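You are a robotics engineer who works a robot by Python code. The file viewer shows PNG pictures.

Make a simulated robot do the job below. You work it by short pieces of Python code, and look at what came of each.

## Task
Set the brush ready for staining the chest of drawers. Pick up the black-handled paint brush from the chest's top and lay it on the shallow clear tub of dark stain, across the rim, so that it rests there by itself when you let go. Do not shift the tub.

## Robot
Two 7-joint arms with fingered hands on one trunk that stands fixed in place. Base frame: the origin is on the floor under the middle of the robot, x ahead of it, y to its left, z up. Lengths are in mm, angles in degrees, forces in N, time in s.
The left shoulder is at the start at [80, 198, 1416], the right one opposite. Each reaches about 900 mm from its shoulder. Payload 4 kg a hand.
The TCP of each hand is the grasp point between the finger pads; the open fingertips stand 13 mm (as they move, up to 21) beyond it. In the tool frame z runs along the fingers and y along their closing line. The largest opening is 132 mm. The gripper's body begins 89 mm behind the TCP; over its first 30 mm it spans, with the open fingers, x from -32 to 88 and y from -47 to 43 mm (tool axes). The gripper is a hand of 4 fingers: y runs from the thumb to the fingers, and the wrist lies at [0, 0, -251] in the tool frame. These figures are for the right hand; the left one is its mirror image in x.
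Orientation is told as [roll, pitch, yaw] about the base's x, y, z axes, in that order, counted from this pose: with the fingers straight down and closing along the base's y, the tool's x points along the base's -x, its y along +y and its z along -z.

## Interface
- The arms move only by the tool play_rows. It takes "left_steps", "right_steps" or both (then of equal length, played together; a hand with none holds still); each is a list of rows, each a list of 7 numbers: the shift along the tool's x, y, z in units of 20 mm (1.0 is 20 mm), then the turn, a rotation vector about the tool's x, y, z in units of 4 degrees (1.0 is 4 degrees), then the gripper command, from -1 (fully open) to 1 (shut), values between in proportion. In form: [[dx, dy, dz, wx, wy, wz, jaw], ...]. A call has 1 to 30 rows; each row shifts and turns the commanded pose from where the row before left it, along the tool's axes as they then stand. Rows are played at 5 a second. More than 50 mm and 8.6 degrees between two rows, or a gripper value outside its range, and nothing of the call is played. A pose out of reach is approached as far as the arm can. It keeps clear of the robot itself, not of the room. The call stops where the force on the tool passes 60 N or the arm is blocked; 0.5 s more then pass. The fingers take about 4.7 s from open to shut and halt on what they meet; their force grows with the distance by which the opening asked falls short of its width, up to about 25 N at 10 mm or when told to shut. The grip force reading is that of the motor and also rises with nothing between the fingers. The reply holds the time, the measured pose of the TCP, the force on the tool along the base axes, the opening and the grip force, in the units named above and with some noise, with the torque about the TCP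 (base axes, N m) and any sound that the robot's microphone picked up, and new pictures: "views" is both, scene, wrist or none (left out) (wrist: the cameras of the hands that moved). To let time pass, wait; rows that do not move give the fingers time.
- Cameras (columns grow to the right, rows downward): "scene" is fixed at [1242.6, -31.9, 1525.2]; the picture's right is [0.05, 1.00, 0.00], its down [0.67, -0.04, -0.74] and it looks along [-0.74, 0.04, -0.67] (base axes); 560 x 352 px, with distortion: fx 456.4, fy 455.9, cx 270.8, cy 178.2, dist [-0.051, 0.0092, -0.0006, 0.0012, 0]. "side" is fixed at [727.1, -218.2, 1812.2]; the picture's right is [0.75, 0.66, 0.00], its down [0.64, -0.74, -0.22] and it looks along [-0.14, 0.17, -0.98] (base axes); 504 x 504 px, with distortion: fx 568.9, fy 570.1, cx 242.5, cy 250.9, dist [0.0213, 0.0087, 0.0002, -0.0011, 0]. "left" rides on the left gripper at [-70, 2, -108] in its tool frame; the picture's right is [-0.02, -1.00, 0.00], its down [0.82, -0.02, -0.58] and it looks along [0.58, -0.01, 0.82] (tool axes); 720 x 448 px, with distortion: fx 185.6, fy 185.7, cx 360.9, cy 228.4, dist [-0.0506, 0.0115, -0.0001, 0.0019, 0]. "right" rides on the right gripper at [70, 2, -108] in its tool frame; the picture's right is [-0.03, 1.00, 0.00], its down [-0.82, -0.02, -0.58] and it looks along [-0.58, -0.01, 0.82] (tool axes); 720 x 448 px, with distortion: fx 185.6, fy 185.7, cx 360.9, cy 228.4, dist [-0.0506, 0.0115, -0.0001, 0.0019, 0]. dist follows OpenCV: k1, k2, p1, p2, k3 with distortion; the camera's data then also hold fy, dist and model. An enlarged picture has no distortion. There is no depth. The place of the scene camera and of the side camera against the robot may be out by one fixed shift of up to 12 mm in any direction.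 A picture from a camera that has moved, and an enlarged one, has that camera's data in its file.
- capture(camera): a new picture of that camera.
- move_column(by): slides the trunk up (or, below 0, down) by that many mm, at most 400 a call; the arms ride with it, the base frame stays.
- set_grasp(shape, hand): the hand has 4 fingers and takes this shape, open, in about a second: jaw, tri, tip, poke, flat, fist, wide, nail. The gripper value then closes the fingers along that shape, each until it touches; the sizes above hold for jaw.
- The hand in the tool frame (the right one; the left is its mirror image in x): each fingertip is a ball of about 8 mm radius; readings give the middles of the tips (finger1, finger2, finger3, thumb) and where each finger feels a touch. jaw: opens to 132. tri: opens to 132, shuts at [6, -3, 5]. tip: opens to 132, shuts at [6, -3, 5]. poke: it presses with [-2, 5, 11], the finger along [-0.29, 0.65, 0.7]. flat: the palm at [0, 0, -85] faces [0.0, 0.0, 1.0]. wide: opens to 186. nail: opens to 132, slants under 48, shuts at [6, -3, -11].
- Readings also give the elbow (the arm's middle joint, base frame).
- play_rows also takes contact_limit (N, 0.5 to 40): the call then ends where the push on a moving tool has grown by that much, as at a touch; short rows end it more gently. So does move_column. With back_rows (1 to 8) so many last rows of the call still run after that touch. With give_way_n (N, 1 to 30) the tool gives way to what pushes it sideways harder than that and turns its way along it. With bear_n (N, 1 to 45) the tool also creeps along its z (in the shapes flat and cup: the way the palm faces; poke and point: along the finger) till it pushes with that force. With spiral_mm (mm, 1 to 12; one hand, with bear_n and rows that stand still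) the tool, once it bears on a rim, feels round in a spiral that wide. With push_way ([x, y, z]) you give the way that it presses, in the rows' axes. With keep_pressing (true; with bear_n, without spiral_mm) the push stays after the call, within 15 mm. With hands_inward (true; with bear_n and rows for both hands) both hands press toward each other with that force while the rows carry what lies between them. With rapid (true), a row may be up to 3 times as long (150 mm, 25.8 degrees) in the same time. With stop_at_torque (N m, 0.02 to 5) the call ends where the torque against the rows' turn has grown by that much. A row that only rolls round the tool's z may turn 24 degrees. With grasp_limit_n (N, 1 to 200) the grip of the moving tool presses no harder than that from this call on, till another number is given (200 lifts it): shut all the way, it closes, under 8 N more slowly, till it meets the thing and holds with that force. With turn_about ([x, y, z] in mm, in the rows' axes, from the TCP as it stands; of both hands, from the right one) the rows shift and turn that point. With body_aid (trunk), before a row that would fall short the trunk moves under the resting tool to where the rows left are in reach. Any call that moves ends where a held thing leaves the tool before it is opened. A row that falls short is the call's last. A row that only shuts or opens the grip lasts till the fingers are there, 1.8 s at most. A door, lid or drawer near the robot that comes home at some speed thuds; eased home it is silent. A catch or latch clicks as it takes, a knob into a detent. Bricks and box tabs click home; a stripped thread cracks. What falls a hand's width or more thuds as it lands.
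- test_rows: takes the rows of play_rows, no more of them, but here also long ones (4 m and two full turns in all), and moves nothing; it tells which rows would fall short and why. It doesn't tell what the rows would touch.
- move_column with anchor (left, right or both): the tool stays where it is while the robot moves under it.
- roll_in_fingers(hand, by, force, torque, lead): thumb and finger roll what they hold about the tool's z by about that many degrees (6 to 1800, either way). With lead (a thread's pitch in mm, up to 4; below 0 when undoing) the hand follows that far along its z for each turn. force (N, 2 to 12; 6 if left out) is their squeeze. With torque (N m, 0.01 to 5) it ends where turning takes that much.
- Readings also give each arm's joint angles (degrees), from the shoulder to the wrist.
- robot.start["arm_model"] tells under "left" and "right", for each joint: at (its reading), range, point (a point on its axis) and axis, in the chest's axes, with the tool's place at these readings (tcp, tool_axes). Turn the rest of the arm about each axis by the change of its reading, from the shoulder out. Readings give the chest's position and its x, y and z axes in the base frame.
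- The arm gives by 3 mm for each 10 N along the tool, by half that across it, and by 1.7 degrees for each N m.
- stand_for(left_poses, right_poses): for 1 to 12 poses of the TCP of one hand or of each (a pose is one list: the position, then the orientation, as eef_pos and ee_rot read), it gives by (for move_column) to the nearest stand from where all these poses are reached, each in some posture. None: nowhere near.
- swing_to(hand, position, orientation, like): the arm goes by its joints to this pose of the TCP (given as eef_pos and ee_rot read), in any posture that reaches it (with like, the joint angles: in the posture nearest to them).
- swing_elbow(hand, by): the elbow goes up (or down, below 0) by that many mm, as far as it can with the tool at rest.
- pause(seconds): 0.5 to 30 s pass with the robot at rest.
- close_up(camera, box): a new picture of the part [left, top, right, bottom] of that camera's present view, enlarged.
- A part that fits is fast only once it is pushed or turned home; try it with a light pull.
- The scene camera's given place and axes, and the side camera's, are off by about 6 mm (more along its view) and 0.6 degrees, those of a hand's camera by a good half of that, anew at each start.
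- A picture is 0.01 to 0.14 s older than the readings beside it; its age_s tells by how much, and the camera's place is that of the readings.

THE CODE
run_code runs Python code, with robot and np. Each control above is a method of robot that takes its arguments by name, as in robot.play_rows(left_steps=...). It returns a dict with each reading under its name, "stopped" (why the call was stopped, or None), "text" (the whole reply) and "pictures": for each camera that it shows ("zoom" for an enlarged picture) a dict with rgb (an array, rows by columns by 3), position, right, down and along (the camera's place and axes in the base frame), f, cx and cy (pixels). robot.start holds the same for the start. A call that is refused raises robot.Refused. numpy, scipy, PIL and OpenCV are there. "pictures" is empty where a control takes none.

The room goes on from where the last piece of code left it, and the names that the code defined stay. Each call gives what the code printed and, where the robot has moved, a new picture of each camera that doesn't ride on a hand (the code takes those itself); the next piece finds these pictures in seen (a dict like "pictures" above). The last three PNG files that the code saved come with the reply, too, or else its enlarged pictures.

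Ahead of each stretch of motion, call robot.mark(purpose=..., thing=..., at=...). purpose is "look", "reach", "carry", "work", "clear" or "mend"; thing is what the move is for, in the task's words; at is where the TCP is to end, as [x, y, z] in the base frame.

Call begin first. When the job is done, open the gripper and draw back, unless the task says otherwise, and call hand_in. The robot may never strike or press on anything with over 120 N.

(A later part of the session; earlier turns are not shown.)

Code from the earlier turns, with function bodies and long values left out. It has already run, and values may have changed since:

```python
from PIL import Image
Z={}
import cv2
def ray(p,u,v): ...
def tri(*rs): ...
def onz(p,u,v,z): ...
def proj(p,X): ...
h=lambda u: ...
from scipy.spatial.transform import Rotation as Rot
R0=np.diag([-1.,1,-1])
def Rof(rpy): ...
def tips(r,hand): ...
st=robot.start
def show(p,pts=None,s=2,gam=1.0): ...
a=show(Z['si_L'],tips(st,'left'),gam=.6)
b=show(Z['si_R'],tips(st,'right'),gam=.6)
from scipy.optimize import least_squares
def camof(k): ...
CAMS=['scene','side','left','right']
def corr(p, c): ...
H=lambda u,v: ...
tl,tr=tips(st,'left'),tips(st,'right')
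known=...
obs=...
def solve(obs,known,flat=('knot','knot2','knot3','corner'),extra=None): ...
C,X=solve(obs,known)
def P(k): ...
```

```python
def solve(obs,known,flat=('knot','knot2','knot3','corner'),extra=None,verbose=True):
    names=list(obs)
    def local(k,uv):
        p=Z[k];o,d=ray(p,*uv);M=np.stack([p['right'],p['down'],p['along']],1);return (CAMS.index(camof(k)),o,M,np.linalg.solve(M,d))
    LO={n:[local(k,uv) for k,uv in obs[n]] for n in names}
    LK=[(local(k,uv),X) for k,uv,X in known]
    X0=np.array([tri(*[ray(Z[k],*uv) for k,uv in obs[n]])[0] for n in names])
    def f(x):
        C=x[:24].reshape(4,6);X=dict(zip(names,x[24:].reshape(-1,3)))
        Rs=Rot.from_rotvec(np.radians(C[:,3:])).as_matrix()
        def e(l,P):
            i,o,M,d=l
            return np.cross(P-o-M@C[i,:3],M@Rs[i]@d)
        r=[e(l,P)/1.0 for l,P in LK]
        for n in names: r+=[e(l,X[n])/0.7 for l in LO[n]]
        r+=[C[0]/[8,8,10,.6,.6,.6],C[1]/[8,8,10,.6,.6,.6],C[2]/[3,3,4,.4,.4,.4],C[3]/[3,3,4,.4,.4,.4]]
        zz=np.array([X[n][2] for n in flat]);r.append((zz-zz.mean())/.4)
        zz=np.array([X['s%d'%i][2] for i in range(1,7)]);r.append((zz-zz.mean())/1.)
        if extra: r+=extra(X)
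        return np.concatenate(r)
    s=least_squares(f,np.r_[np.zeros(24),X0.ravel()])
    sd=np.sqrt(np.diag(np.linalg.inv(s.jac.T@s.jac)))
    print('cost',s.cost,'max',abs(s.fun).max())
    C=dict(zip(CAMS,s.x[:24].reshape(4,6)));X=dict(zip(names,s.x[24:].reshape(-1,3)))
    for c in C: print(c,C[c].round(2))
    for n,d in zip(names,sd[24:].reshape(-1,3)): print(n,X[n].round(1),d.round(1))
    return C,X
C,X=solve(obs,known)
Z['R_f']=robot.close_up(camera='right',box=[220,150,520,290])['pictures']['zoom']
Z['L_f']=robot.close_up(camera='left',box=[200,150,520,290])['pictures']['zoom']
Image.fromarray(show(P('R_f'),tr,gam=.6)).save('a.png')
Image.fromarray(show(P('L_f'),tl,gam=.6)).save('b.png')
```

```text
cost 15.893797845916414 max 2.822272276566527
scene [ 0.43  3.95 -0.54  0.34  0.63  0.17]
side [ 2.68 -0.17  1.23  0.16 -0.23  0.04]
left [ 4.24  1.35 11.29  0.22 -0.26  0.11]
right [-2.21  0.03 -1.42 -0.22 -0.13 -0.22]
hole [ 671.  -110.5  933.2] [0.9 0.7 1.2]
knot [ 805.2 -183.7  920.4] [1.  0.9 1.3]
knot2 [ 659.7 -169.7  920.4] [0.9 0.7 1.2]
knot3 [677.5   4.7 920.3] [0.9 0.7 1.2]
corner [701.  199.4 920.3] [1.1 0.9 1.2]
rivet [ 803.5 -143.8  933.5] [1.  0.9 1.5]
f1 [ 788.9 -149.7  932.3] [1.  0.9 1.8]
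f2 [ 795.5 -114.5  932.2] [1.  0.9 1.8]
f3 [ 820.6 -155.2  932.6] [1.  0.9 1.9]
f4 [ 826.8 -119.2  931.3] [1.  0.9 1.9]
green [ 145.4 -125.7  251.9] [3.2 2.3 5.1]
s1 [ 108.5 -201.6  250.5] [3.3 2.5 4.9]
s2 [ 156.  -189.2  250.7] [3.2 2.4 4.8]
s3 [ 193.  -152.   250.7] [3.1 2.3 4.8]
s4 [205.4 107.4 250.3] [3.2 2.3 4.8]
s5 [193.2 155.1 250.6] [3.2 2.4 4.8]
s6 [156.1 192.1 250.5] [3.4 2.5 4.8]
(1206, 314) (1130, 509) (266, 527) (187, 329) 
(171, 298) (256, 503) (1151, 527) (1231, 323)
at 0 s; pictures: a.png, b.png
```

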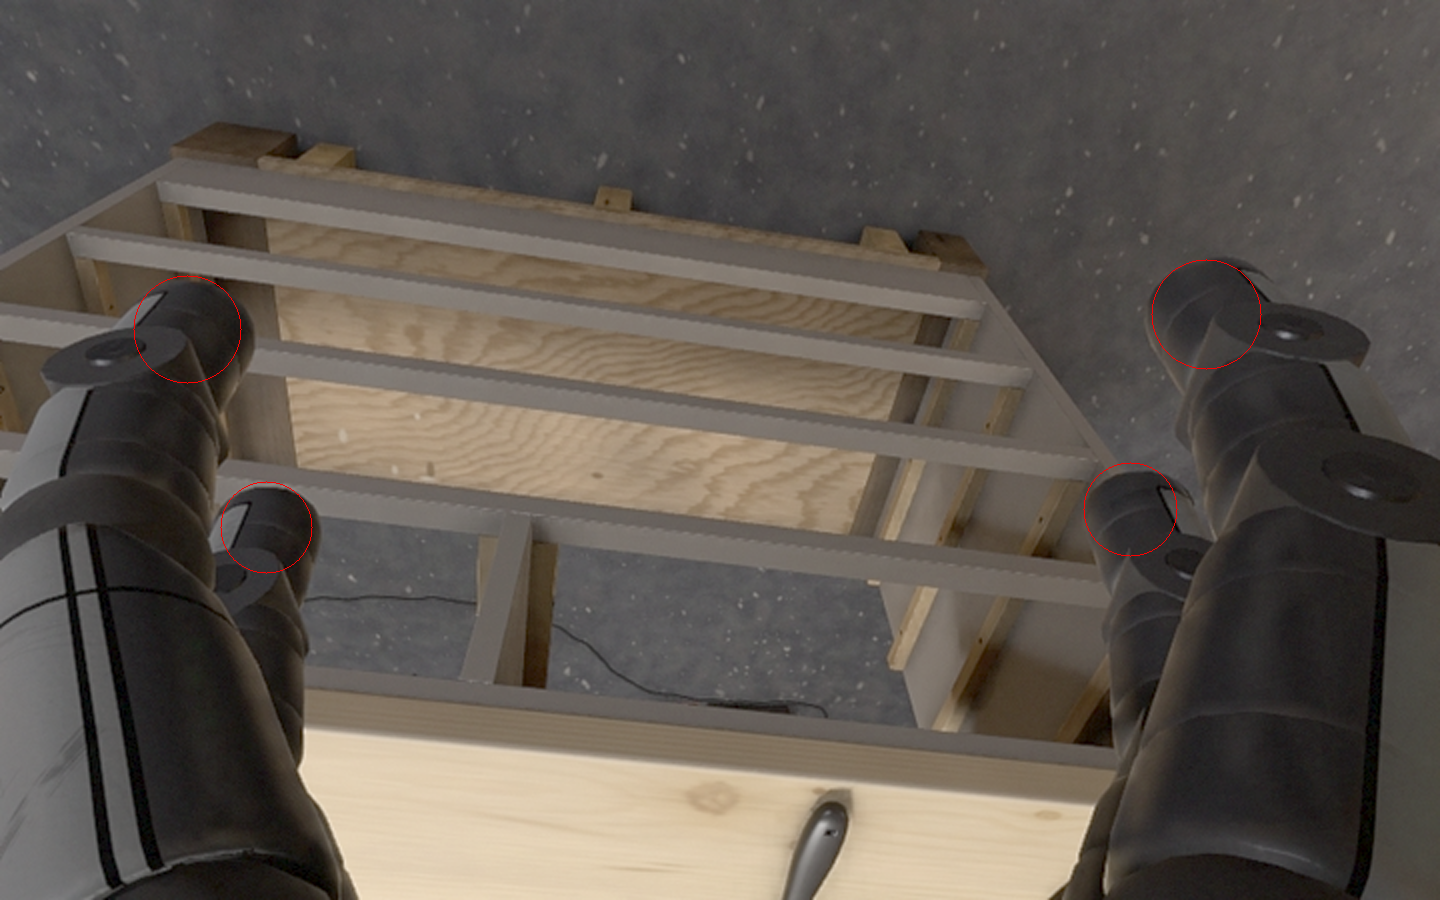

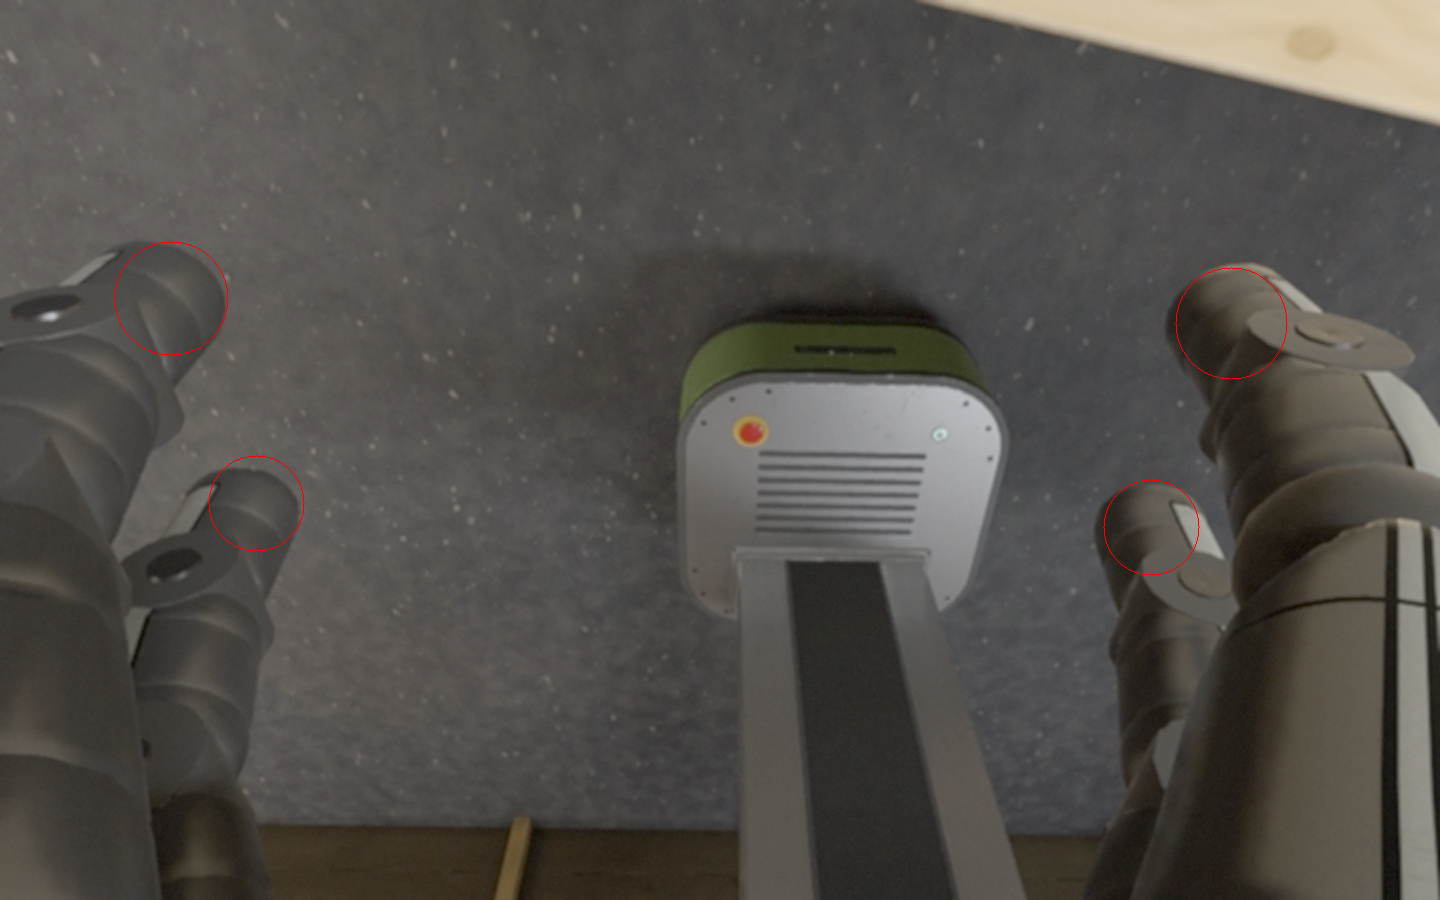

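```python
rim={'sc_t':[(245,37),(300,43),(350,52),(380,61),(398,77),(405,105),(401,160),(392,210),(381,260),(368,292),(345,307),(320,310),(260,302),(200,288),(165,273),(149,252),(146,230),(160,165),(178,115),(195,73),(212,47)],
'si_t':[(222,50),(190,58),(140,86),(90,116),(62,145),(51,180),(57,210),(100,290),(140,355),(215,449),(240,470),(270,475),(310,464),(370,431),(420,398),(443,374),(450,345),(442,308),(400,239),(350,163),(300,97),(275,71),(250,55)],
'L_t':[(993-720,0),(975-720,60),(962-720,120),(960-720,170),(975-720,210),(1020-720,240),(1080-720,271),(1140-720,289),(1190-720,274),(1230-720,232),(1300-720,140),(1360-720,54),(1396-720,0)]}
def sdf(p,a,b,r):
    q=np.abs(p)-[a-r,b-r];return np.linalg.norm(np.maximum(q,0),axis=1)+np.minimum(q.max(1),0)-r
RR=[ray(P(k),*uv) for k in rim for uv in rim[k]]
O=np.array([r[0] for r in RR]);D=np.array([r[1] for r in RR])
def f(x):
    cx,cy,z,th,a,b,r=x
    p=(O+D*((z-O[:,2])/D[:,2])[:,None])[:,:2]-[cx,cy]
    c,s=np.cos(np.radians(th)),np.sin(np.radians(th))
    return sdf(p@np.array([[c,-s],[s,c]]),a,b,r)
s=least_squares(f,[790,60,960,-8,85,58,25]);print(s.x.round(1),s.fun.round(1))
tub=s.x
def ortho(p,z,x0,x1,y0,y1,sc=4,gam=.7):
    xs=np.arange(x0,x1,1/sc);ys=np.arange(y1,y0,-1/sc)
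    XX,YY=np.meshgrid(xs,ys)
    uv=proj(p,np.c_[XX.ravel(),YY.ravel(),np.full(XX.size,z)]).reshape(*XX.shape,2).astype(np.float32)
    im=cv2.remap((255*(p['rgb']/255.)**gam).astype(np.uint8),uv[...,0],uv[...,1],cv2.INTER_CUBIC)
    for x in range(int(np.ceil(x0/20))*20,int(x1),20):
        for y in range(int(np.ceil(y0/20))*20,int(y1),20):
            cv2.drawMarker(im,(int((x-x0)*sc),int((y1-y)*sc)),(0,120,255),cv2.MARKER_CROSS,6)
        cv2.putText(im,str(x),(int((x-x0)*sc)-12,12),0,.4,(255,255,0))
    for y in range(int(np.ceil(y0/20))*20,int(y1),20): cv2.putText(im,str(y),(0,int((y1-y)*sc)+4),0,.4,(255,255,0))
    return im
Image.fromarray(np.vstack([ortho(P(k),928,640,890,-180,-90,5) for k in ('si_b','sc_b')])).save('a.png')
Image.fromarray(np.vstack([ortho(P(k),tub[2],670,920,-20,140,4) for k in ('si_t','sc_t')])).save('b.png')
```

```text
[787.4  54.9 962.4 -17.6  83.   57.   34.2] [-0.2  0.2  0.3  1.1  0.4 -1.8  0.7  0.5 -0.7  0.6  0.8 -0.3  0.6  0.
  0.5  0.1 -1.1  1.2  0.4 -1.3  0.4  0.4 -0.3  0.1  0.1 -0.5 -0.3 -1.
  1.4  2.4 -1.   0.5 -0.3 -1.6 -0.2 -0.4  0.8  0.4 -0.7  0.3  1.4 -0.
 -0.7  0.3 -0.2 -1.1 -1.2  0.4  0.6 -0.7  0.1 -0.4  0.2 -2.2 -0.1  0.5
  0.4]
at 0 s; pictures: a.png, b.png
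```

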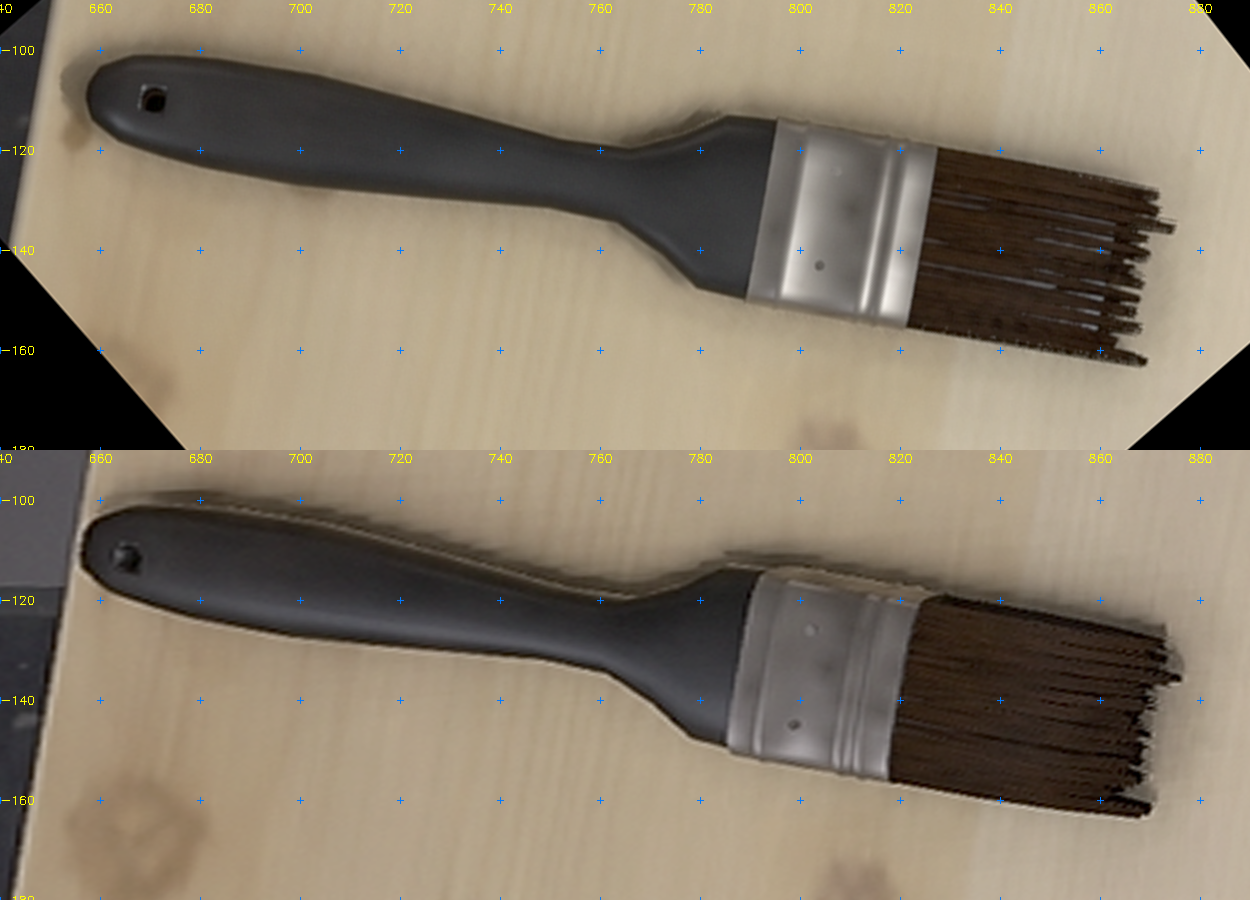

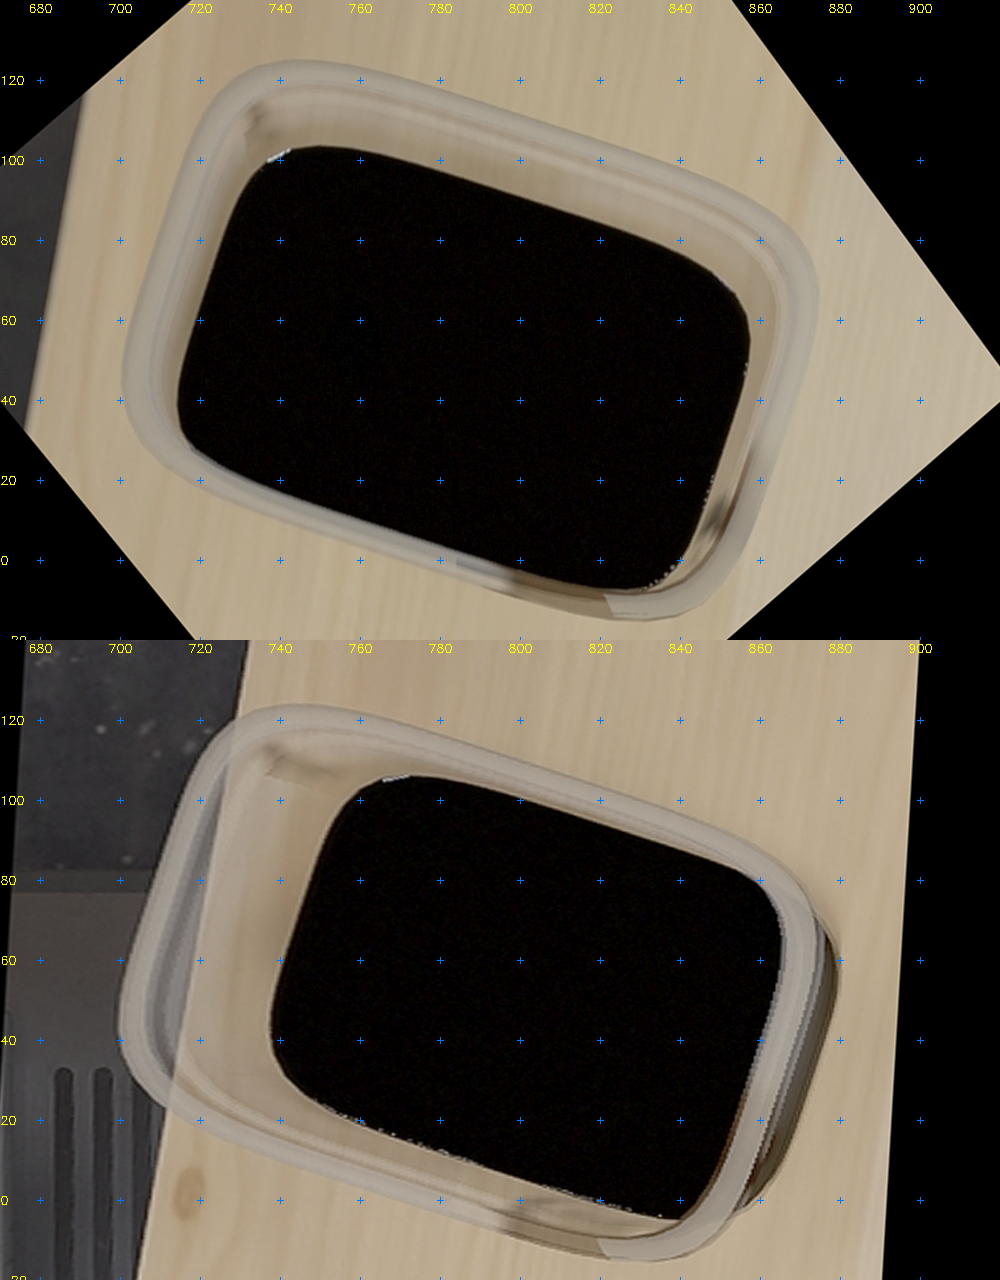

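```python
B0=np.array([657.5,-108.3]);bang=-9.9;bd=np.array([np.cos(np.radians(bang)),np.sin(np.radians(bang))])
tc=tub[:2];tu=np.array([np.cos(np.radians(tub[3])),np.sin(np.radians(tub[3]))])
pin=np.array([6,-3,8.])
def pose(pt,tilt,yaw):
    R=Rof([0,-tilt,yaw]);return np.array(pt)-R@pin,R
print(Rof([0,-35,0]).round(2))
def rowsfrom(p,R,poses,jaws):
    rows=[]
    for (q,Q),j in zip(poses,jaws):
        rows.append([*map(float,R.T@(q-p)/20),*map(float,np.degrees(Rot.from_matrix(R.T@Q).as_rotvec())/4),float(j)]);p,R=q,Q
    return rows
def cur(r): return np.array(r['right_eef_pos'],float),Rof(r['right_ee_rot'])
g=[*(B0+100*bd),929]
for tilt in (25,30,35,40):
  for yaw in (50,57,64,72):
    out=[]
    for off in (0,-15,-25):
        pl=[*(tc+off*tu),972]
        ps=[[*map(float,pose(g,tilt,bang)[0]),0,-tilt,bang],[*map(float,pose(pl,tilt,yaw)[0]),0,-tilt,yaw],[*map(float,pose(pl,tilt,yaw)[0]+[0,0,35]),0,-tilt,yaw]]
        r=robot.stand_for(right_poses=ps)
        out.append(r.get('by',r['text']))
    print(tilt,yaw,out)
print(r)
```

```text
[[-0.82  0.    0.57]
 [ 0.    1.    0.  ]
 [-0.57  0.   -0.82]]
25 50 [None, None, None]
25 57 [None, None, None]
25 64 [None, None, None]
25 72 [None, None, None]
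30 50 [None, None, None]
30 57 [None, None, None]
30 64 [None, None, None]
30 72 [None, None, None]
35 50 [None, None, -200.0]
35 57 [None, None, None]
35 64 [None, None, None]
35 72 [None, None, None]
40 50 [None, -200.0, -200.0]
40 57 [None, None, -200.0]
40 64 [None, None, None]
40 72 [None, None, None]
{'stopped': None, 'text': 'by: None', 'by': None, 'pictures': {}}
at 0 s; pictures: scene, side
```

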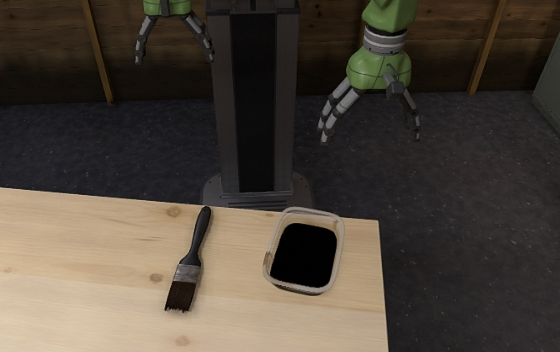

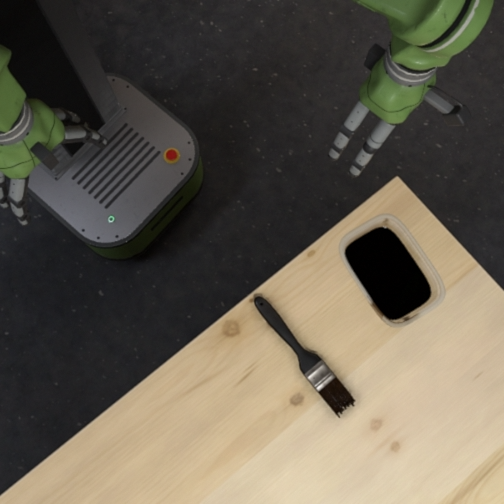

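```python
from scipy.spatial.transform import Slerp
p0,Rs0=cur(st)
for tilt,yaw,off,drop in ((45,62,-22,150),(45,66,-22,150),(45,72,-22,150),(45,62,-22,110),(40,62,-22,150),(40,62,-22,200),(45,62,-10,150)):
    up=np.array([0,0,drop]);pl=np.array([*(tc+off*tu),972])
    ps=[pose(np.array(g)+up+[0,0,40],tilt,bang),pose(np.array(g)+up,tilt,bang),pose(np.array(g)+up+[0,0,75],tilt,bang),pose(pl+up+[0,0,32],tilt,yaw),pose(pl+up,tilt,yaw)]
    r=robot.test_rows(right_steps=rowsfrom(p0,Rs0,ps,[-1]*5))
    w=ps[-1][0]-251*ps[-1][1][:,2]
    print(tilt,yaw,off,drop,np.linalg.norm(w-[80,-198,1416]).round(),r['text'])
```

```text
45 62 -22 150 618.0 right hand would fall short: row 4, 5 (row 4: joint 5 at its end (1 is at the shoulder); short by 87.0 mm and 34.0 degrees; another posture of the arm reaches the last pose; with body_aid the robot looks for a place from which the rows are in reach)
right fingertips at the last pose, as now bent (base frame): [[692.0, 89.0, 1117.0], [703.0, 111.0, 1143.0], [834.0, 42.0, 1143.0], [822.0, 19.0, 1117.0]]
45 66 -22 150 628.0 right hand would fall short: row 4, 5 (row 4: joint 5 at its end (1 is at the shoulder); short by 88.0 mm and 37.0 degrees; another posture of the arm reaches the last pose; with body_aid the robot looks for a place from which the rows are in reach)
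right fingertips at the last pose, as now bent (base frame): [[690.0, 84.0, 1117.0], [700.0, 107.0, 1143.0], [835.0, 47.0, 1143.0], [825.0, 24.0, 1117.0]]
45 72 -22 150 644.0 right hand would fall short: row 4, 5 (row 4: joint 5 at its end (1 is at the shoulder); short by 96.0 mm and 43.0 degrees; another posture of the arm reaches the last pose; with body_aid the robot looks for a place from which the rows are in reach)
right fingertips at the last pose, as now bent (base frame): [[688.0, 76.0, 1117.0], [696.0, 100.0, 1143.0], [837.0, 54.0, 1143.0], [829.0, 30.0, 1117.0]]
45 62 -22 110 626.0 right hand would fall short: row 4, 5 (row 4: joint 5 at its end (1 is at the shoulder); short by 97.0 mm and 38.0 degrees; another posture of the arm reaches the last pose; with body_aid the robot looks for a place from which the rows are in reach)
right fingertips at the last pose, as now bent (base frame): [[692.0, 89.0, 1077.0], [704.0, 111.0, 1103.0], [834.0, 42.0, 1103.0], [822.0, 20.0, 1077.0]]
40 62 -22 150 626.0 right hand would fall short: row 4, 5 (row 4: joint 5 at its end (1 is at the shoulder); short by 68.0 mm and 27.0 degrees; another posture of the arm reaches the last pose; with body_aid the robot looks for a place from which the rows are in reach)
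right fingertips at the last pose, as now bent (base frame): [[691.0, 88.0, 1118.0], [704.0, 113.0, 1142.0], [835.0, 43.0, 1142.0], [822.0, 19.0, 1118.0]]
40 62 -22 200 621.0 right hand would fall short: row 4, 5 (row 4: joint 5 at its end (1 is at the shoulder); short by 52.0 mm and 20.0 degrees; another posture of the arm reaches the last pose; with body_aid the robot looks for a place from which the rows are in reach)
right fingertips at the last pose, as now bent (base frame): [[691.0, 88.0, 1168.0], [704.0, 113.0, 1192.0], [835.0, 43.0, 1192.0], [822.0, 19.0, 1168.0]]
45 62 -10 150 628.0 right hand would fall short: row 4, 5 (row 4: joint 5 at its end (1 is at the shoulder); short by 87.0 mm and 35.0 degrees; another posture of the arm reaches the last pose; with body_aid the robot looks for a place from which the rows are in reach)
right fingertips at the last pose, as now bent (base frame): [[703.0, 85.0, 1117.0], [715.0, 108.0, 1143.0], [846.0, 38.0, 1143.0], [834.0, 16.0, 1117.0]]
at 0 s; pictures: scene, side
```

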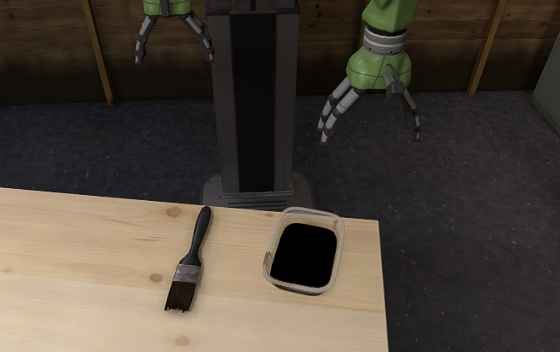

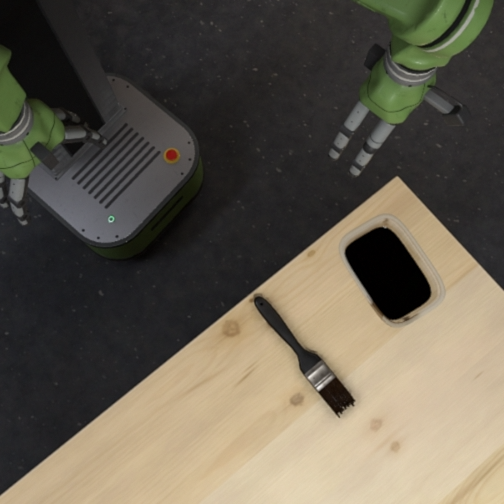

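```python
AM=robot.start['arm_model']
def fk(q,hand='right',allp=False):
    m=AM[hand];R=np.eye(3);t=np.zeros(3);pts=[]
    for i in range(7):
        a=np.array(m['axis'][i]);a=a/np.linalg.norm(a);p=np.array(m['point'][i])
        pts.append(R@p+t)
        Ri=Rot.from_rotvec(a*np.radians(q[i]-m['at'][i])).as_matrix()
        t=R@(p-Ri@p)+t;R=R@Ri
    out=(R@np.array(m['tcp'])+t,R@np.array(m['tool_axes']).T)
    return (*out,np.array(pts)) if allp else out
ch=np.array(st['chest position']);CA=np.array(st['chest axes']).T
def ik(p,R,drop,q0,hand='right',w=0.01):
    pc=CA.T@(p-ch+[0,0,drop]);Rc=CA.T@R
    lo,hi=np.array(AM[hand]['range']).T
    def f(q):
        a,A=fk(q,hand)
        return np.r_[a-pc,np.degrees(Rot.from_matrix(Rc.T@A).as_rotvec())*4,w*(q-q0)]
    s=least_squares(f,np.clip(q0,lo+.01,hi-.01),bounds=(lo,hi))
    return s.x,np.linalg.norm(s.fun[:6])
tilt,yaw,off,drop=45,62,-22,150
pl=np.array([*(tc+off*tu),972]);g=np.array(g)
for nm,pp,d in (('pre',pose(g+[0,0,190],tilt,bang),0),('grasp',pose(g,tilt,bang),drop),('mid',pose((g+pl)/2+[0,0,50],tilt,26),drop),('place',pose(pl,tilt,yaw),drop)):
    print(nm);seenq=[]
    for j5 in (-120,-40,40,120):
        for j6 in (-90,90):
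            for j7 in (-100,100):
                q,e=ik(*pp,d,np.array([0,30,40,40,j5,j6,j7.]))
                if e<1 and not any(np.abs(q-x)[4:].max()<25 for x in seenq): seenq.append(q);print('  ',q.round(0))
```

```text
Traceback (most recent call last):
  File "code11", line 28
    q,e=ik(*pp,d,np.array([0,30,40,40,j5,j6,j7.]))
                                               ^
SyntaxError: invalid syntax
at 0 s; pictures: none, as the robot has not moved
```

```python
AM=robot.start['arm_model']
def fk(q,hand='right',allp=False):
    m=AM[hand];R=np.eye(3);t=np.zeros(3);pts=[]
    for i in range(7):
        a=np.array(m['axis'][i]);a=a/np.linalg.norm(a);p=np.array(m['point'][i])
        pts.append(R@p+t)
        Ri=Rot.from_rotvec(a*np.radians(q[i]-m['at'][i])).as_matrix()
        t=R@(p-Ri@p)+t;R=R@Ri
    out=(R@np.array(m['tcp'])+t,R@np.array(m['tool_axes']).T)
    return (*out,np.array(pts)) if allp else out
ch=np.array(st['chest position']);CA=np.array(st['chest axes']).T
def ik(p,R,drop,q0,hand='right',w=0.01):
    pc=CA.T@(p-ch+[0,0,drop]);Rc=CA.T@R
    lo,hi=np.array(AM[hand]['range']).T
    def f(q):
        a,A=fk(q,hand)
        return np.r_[a-pc,np.degrees(Rot.from_matrix(Rc.T@A).as_rotvec())*4,w*(q-q0)]
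    s=least_squares(f,np.clip(q0,lo+.01,hi-.01),bounds=(lo,hi),max_nfev=60)
    return s.x,np.linalg.norm(s.fun[:6])
tilt,yaw,off,drop=45,62,-22,150
pl=np.array([*(tc+off*tu),972]);g=np.array(g)
for nm,pp,d in (('pre',pose(g+[0,0,190],tilt,bang),0),('grasp',pose(g,tilt,bang),drop),('mid',pose((g+pl)/2+[0,0,50],tilt,26),drop),('place',pose(pl,tilt,yaw),drop)):
    print(nm);seenq=[]
    for j5 in (-120,-40,40,120):
        for j6 in (-90,90):
            for j7 in (-100,100):
                q,e=ik(*pp,d,np.array([0.,30,40,40,j5,j6,j7]))
                if e<1 and not any(np.abs(q-x)[4:].max()<25 for x in seenq): seenq.append(q);print('  ',q.round(0))
```

```text
pre
   [-12.  14.  59.  37.   6. -80. -45.]
   [-12.  21.  37.  59. 138.  89.  84.]
grasp
   [-12.  13.  54.  38.   4. -75. -45.]
   [-12.  20.  35.  57. 140.  82.  88.]
mid
   [-10.  21.  56.  35.  36. -82. -83.]
   [-10.  31.  27.  64. 164.  93.  48.]
place
   [ -10.   53.   35.    2. -163.   76.    7.]
   [ -10.   51.   23.   26.   61.  -85. -121.]
at 0 s; pictures: none, as the robot has not moved
```

```python
drop=150
Rg=Rof([0,-tilt,bang])
pre=pose(g+np.r_[-35*bd,75]+[0,0,drop],tilt,bang)
qpre,e=ik(*pre,0,np.array([-12,5,70,40,10,-80,-45.]));print(pre[0],qpre.round(1),e)
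q0=np.array(st['right_joint angles'])
for s_ in np.linspace(0,1,11):
    a,A,pts=fk(q0+(qpre-q0)*s_,allp=True)
    print((a+ch).round(),A[:,2].round(2),(pts[5]+ch).round())
print(ik(np.array(st['left_eef_pos']),Rof(st['left_ee_rot']),drop,np.array(st['left_joint angles']),'left'))
for d in (150,170,200):
  ps=[[*map(float,pose(x+[0,0,d],tilt,y)[0]),0,-tilt,y] for x,y in ((g,bang),(pl,yaw),(pl+[0,0,35],yaw))]
  print(d,robot.stand_for(right_poses=ps)['text'])
```

```text
[ 720.65473853 -116.27691907 1163.89949494] [-13.4   5.2  71.6  38.3   8.4 -87.1 -42.6] 0.00034079537813436396
[ 345. -175. 1077.] [ 0.  0. -1.] [ 344. -175. 1328.]
[ 401. -289. 1102.] [ 0.15 -0.47 -0.87] [ 363. -169. 1320.]
[ 459. -364. 1184.] [ 0.3  -0.8  -0.52] [ 383. -163. 1314.]
[ 517. -379. 1293.] [ 0.45 -0.89 -0.06] [ 403. -155. 1309.]
[ 573. -331. 1393.] [ 0.59 -0.73  0.34] [ 424. -147. 1307.]
[ 627. -238. 1450.] [ 0.72 -0.39  0.57] [ 445. -139. 1307.]
[ 677. -132. 1448.] [ 0.84 -0.01  0.55] [ 467. -129. 1310.]
[ 717.  -49. 1391.] [0.91 0.28 0.3 ] [ 488. -119. 1314.]
[ 741.  -17. 1302.] [ 0.93  0.36 -0.08] [ 508. -108. 1322.]
[ 744.  -44. 1215.] [ 0.86  0.21 -0.46] [ 527.  -97. 1331.]
[ 721. -116. 1165.] [ 0.7  -0.12 -0.71] [ 546.  -86. 1343.]
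(array([  -2.810874  ,   44.8086555 ,   63.11089564,    6.68584348,
         64.16254477, -152.76286135,  156.98818443]), np.float64(0.0018684543478985987))
150 by: -100.0
170 by: -100.0
200 by: 0.0
at 0 s; pictures: scene, side
```

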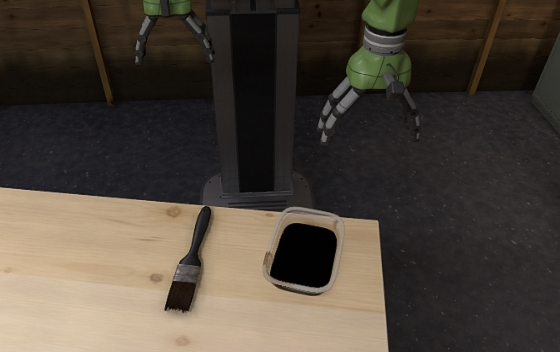

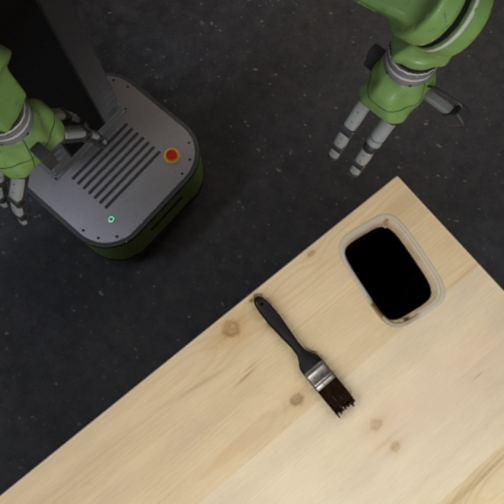

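```python
r=robot.test_rows(right_steps=rowsfrom(p0,Rs0,[pre],[-1]));print({k:v for k,v in r.items()})
for drop_ in (200,250,300,350):
  print('left',drop_,[np.round(x,0) for x in ik(np.array(st['left_eef_pos']),Rof(st['left_ee_rot']),drop_,np.array(st['left_joint angles']),'left')])
  for t_,y_,o_ in ((35,50,-25),(35,55,-25),(40,50,-20),(40,57,-25),(45,62,-22)):
    pl_=np.array([*(tc+o_*tu),972])
    q,e=ik(*pose(pl_,t_,y_),drop_,np.array([-10,50,30,40,155,100,10.]))
    print('  ',t_,y_,o_,q.round(),round(e,1))
```

```text
{'stopped': None, 'text': 'every row is in reach\nright fingertips at the last pose, as now bent (base frame): [[723.0, -41.0, 1149.0], [748.0, -46.0, 1175.0], [722.0, -191.0, 1175.0], [697.0, -187.0, 1149.0]]', 'every row is in reach': '', 'right fingertips at the last pose, as now bent (base frame)': [[723.0, -41.0, 1149.0], [748.0, -46.0, 1175.0], [722.0, -191.0, 1175.0], [697.0, -187.0, 1149.0]], 'pictures': {}}
left 200 [array([  -3.,   53.,   62.,    2.,   71., -160.,  164.]), np.float64(0.0)]
   35 50 -25 [-15.  68. -12.  61. 164. 105.  26.] 8.5
   35 55 -25 [-15.  69. -12.  59. 164. 107.  21.] 16.1
   40 50 -20 [-15.  64. -12.  67. 164. 104.  28.] 21.6
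   40 57 -25 [-15.  65. -12.  66. 164. 109.  20.] 31.2
   45 62 -22 [-14.  64. -12.  69. 164. 111.  15.] 53.6
left 250 [array([  -3.,   61.,   57.,    2.,   74., -164.,  167.]), np.float64(15.0)]
   35 50 -25 [-14.  72. -11.  58. 164. 110.  24.] 0.3
   35 55 -25 [-14.  74. -12.  57. 164. 112.  19.] 8.0
   40 50 -20 [-14.  69. -12.  66. 164. 109.  26.] 13.1
   40 57 -25 [-14.  70. -12.  65. 164. 113.  18.] 22.6
   45 62 -22 [-14.  69. -12.  69. 164. 115.  14.] 44.9
left 300 [array([  -3.,   95.,   18.,    2.,   74., -164.,  167.]), np.float64(29.0)]
   35 50 -25 [-14.  67.  16.  37. 164. 110.  24.] 0.0
   35 55 -25 [-14.  81. -12.  53. 164. 115.  18.] 2.1
   40 50 -20 [-14.  75. -12.  64. 164. 113.  24.] 6.0
   40 57 -25 [-13.  76. -12.  63. 164. 117.  17.] 15.7
   45 62 -22 [-13.  74. -12.  67. 164. 119.  12.] 37.7
left 350 [array([  -3.,  124.,  -14.,    2.,   64., -153.,  157.]), np.float64(15.0)]
   35 50 -25 [-14.  74.  20.  27. 164. 110.  24.] 0.0
   35 55 -25 [-13.  83.  -2.  41. 164. 116.  17.] 0.0
   40 50 -20 [-13.  81. -12.  59. 164. 116.  23.] 1.0
   40 57 -25 [-13.  82. -12.  58. 164. 119.  16.] 10.8
   45 62 -22 [-12.  80. -12.  64. 164. 122.  12.] 32.2
at 0 s; pictures: scene, side
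```

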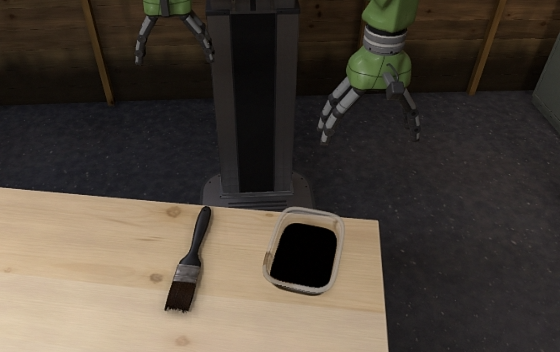

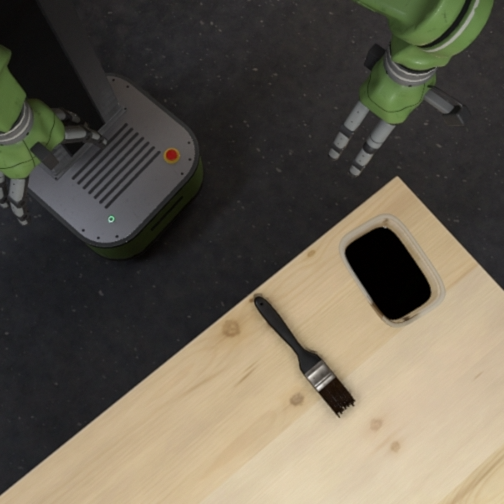

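```python
sh=np.array([80,-197,1415.5])
for Rr in (610,615,620,625,630,636,642):
    w=sh+[np.sqrt(Rr**2-100**2),0,-100];Q=Rof([0,-45,0])
    r=robot.test_rows(right_steps=rowsfrom(p0,Rs0,[pre,(w+251*Q[:,2],Q)],[-1]*2))
    print(Rr,r['text'].split('\n')[0])
```

```text
610 every row is in reach
615 every row is in reach
620 every row is in reach
625 every row is in reach
630 every row is in reach
636 every row is in reach
642 every row is in reach
at 0 s; pictures: scene, side
```

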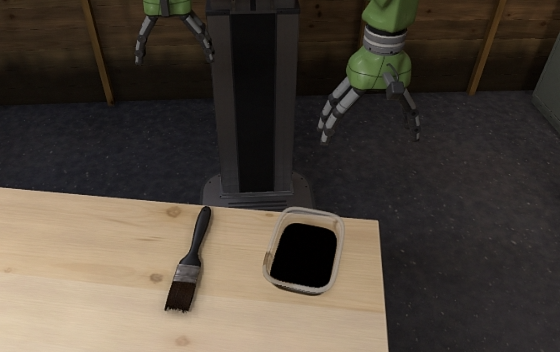

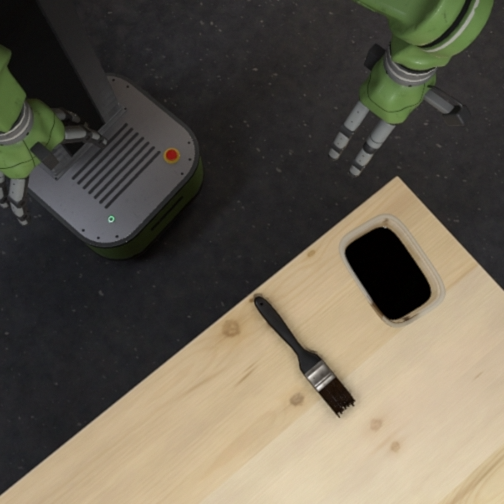

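```python
drop=150
pre=pose(g+np.r_[-35*bd,65]+[0,0,drop],tilt,bang)
fl=lambda v:[float(x) for x in v]
robot.mark(purpose='reach',thing='black-handled paint brush',at=fl(pose(g,tilt,bang)[0]))
r=robot.set_grasp(shape='tip',hand='right');print(r['text'])
try:
    r=robot.swing_to(hand='right',position=fl(pre[0]),orientation=[0,-tilt,bang],like=fl(qpre));print(r['text'])
except robot.Refused as e: print('refused',e)
```

```text
t: 0.9
left_eef_pos: [639.1, 170.7, 1075.2]
left_ee_rot: [0.0, 0.1, 0.0]
left_ft_force: [0.0, 0.5, -0.8]
left_torque: [0.01, 0.03, -0.04]
left_grip_width: 132.2
left_finger_force: 0.0
left_shape: jaw
left_fingertips: [[-18.8, 74.2, 5.2], [16.6, 73.7, 5.3], [17.8, -74.4, 4.5], [-18.1, -74.5, 5.4]]
left_joint angles: [-2.8, 30.3, 46.9, 30.9, 52.7, -138.3, 145.4]
left_elbow: [337.4, 186.2, 1269.6]
right_eef_pos: [347.2, -175.8, 1074.0]
right_ee_rot: [0.0, 0.0, -0.1]
right_ft_force: [0.0, -0.5, -0.6]
right_torque: [-0.02, 0.01, -0.03]
right_grip_width: 131.8
right_finger_force: 0.0
right_shape: tip
right_fingertips: [[17.6, 74.4, 5.2], [-17.9, 73.5, 5.5], [-18.2, -73.8, 4.8], [18.6, -74.2, 4.9]]
right_joint angles: [-4.7, -60.5, 95.0, 83.6, 105.8, 163.9, 20.5]
right_elbow: [60.7, -198.5, 1213.7]
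trunk travel left (down, up): [-825.0, 15.0]
chest position: [3.0, 0.5, 1415.1]
chest axes: [[1.0, 0.0, -0.0021], [0.0, 1.0, 0.0], [0.0021, 0.0, 1.0]]
t: 7.0
left_eef_pos: [639.3, 170.8, 1075.2]
left_ee_rot: [0.0, 0.1, 0.0]
left_ft_force: [-0.6, 0.2, 0.2]
left_torque: [-0.01, -0.01, 0.0]
left_grip_width: 132.2
left_finger_force: 0.0
left_shape: jaw
left_fingertips: [[-18.8, 74.2, 5.2], [16.6, 73.7, 5.3], [17.8, -74.4, 4.5], [-18.1, -74.5, 5.4]]
left_joint angles: [-2.8, 29.9, 47.3, 31.0, 52.9, -138.5, 145.6]
left_elbow: [334.3, 184.5, 1266.4]
right_eef_pos: [720.9, -117.7, 1154.5]
right_ee_rot: [-0.1, -45.0, -9.6]
right_ft_force: [0.6, -0.8, 0.5]
right_torque: [0.02, 0.01, 0.02]
right_grip_width: 131.9
right_finger_force: 0.0
right_shape: tip
right_fingertips: [[17.6, 74.4, 5.2], [-17.9, 73.5, 5.5], [-18.2, -73.8, 4.8], [18.6, -74.2, 4.9]]
right_joint angles: [-13.5, 9.4, 54.5, 56.8, 11.6, -93.9, -41.7]
right_elbow: [270.8, -153.5, 1207.2]
trunk travel left (down, up): [-825.0, 15.0]
chest position: [4.8, 0.5, 1416.3]
chest axes: [[1.0, 0.0, -0.0032], [0.0, 1.0, -0.0002], [0.0032, 0.0002, 1.0]]
at 7 s; pictures: scene, side
```

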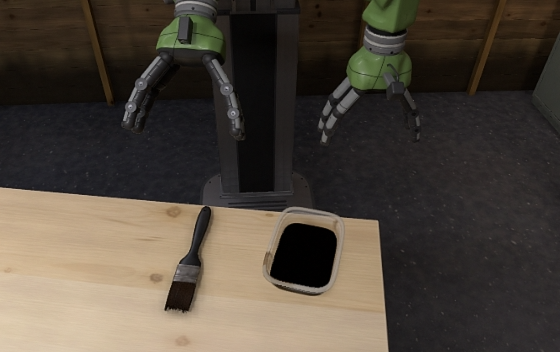

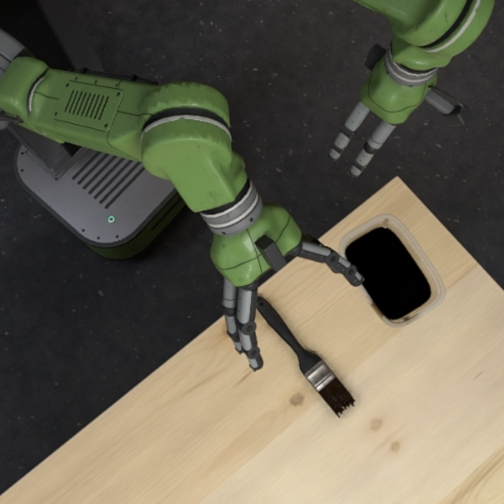

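```python
rr=r
p1,R1=cur(rr)
for t_,y_,o_,d_ in ((45,62,-22,150),(45,66,-22,150),(45,68,-22,150),(42,64,-22,150),(40,62,-22,150),(45,66,-15,150)):
    up=np.array([0,0,d_]);pl_=np.array([*(tc+o_*tu),970])
    ps=[pose(g+up,t_,bang),pose(g+up+[0,0,75],t_,bang),pose(pl_+up+[0,0,32],t_,y_),pose(pl_+up,t_,y_)]
    r=robot.test_rows(right_steps=rowsfrom(p1,R1,ps,[-1]*4))
    w=ps[-1][0]-251*ps[-1][1][:,2]
    print(t_,y_,o_,d_,np.linalg.norm(w-sh).round(),r['text'].split('\n')[0])
Z['R1']=robot.capture(camera='right')['pictures']['right']
uv=proj(P('R1'),np.array([X[n] for n in ('hole','knot','knot2','knot3','rivet')]));print(uv)
Z['R1z']=robot.close_up(camera='right',box=[290,50,510,200])['pictures']['zoom']
Image.fromarray(show(P('R1'))).save('a.png')
Image.fromarray(show(P('R1z'),np.array([X[n] for n in ('hole','knot','knot2','knot3','rivet')]))).save('b.png')
```

```text
45 62 -22 150 618.0 every row is in reach
45 66 -22 150 628.0 every row is in reach
45 68 -22 150 633.0 every row is in reach
42 64 -22 150 627.0 every row is in reach
40 62 -22 150 626.0 every row is in reach
45 66 -15 150 634.0 every row is in reach
[[ 353.99023762 -127.25641597]
 [ 325.48757738   78.80013832]
 [ 260.55388246 -147.67772159]
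 [ 588.91689902 -285.86764384]
 [ 351.69270114   79.66088516]]
(442, -998) (281, 188) (-87, -1066) (1577, -1413) (435, 195)
at 7 s; pictures: scene, side, a.png, b.png
```

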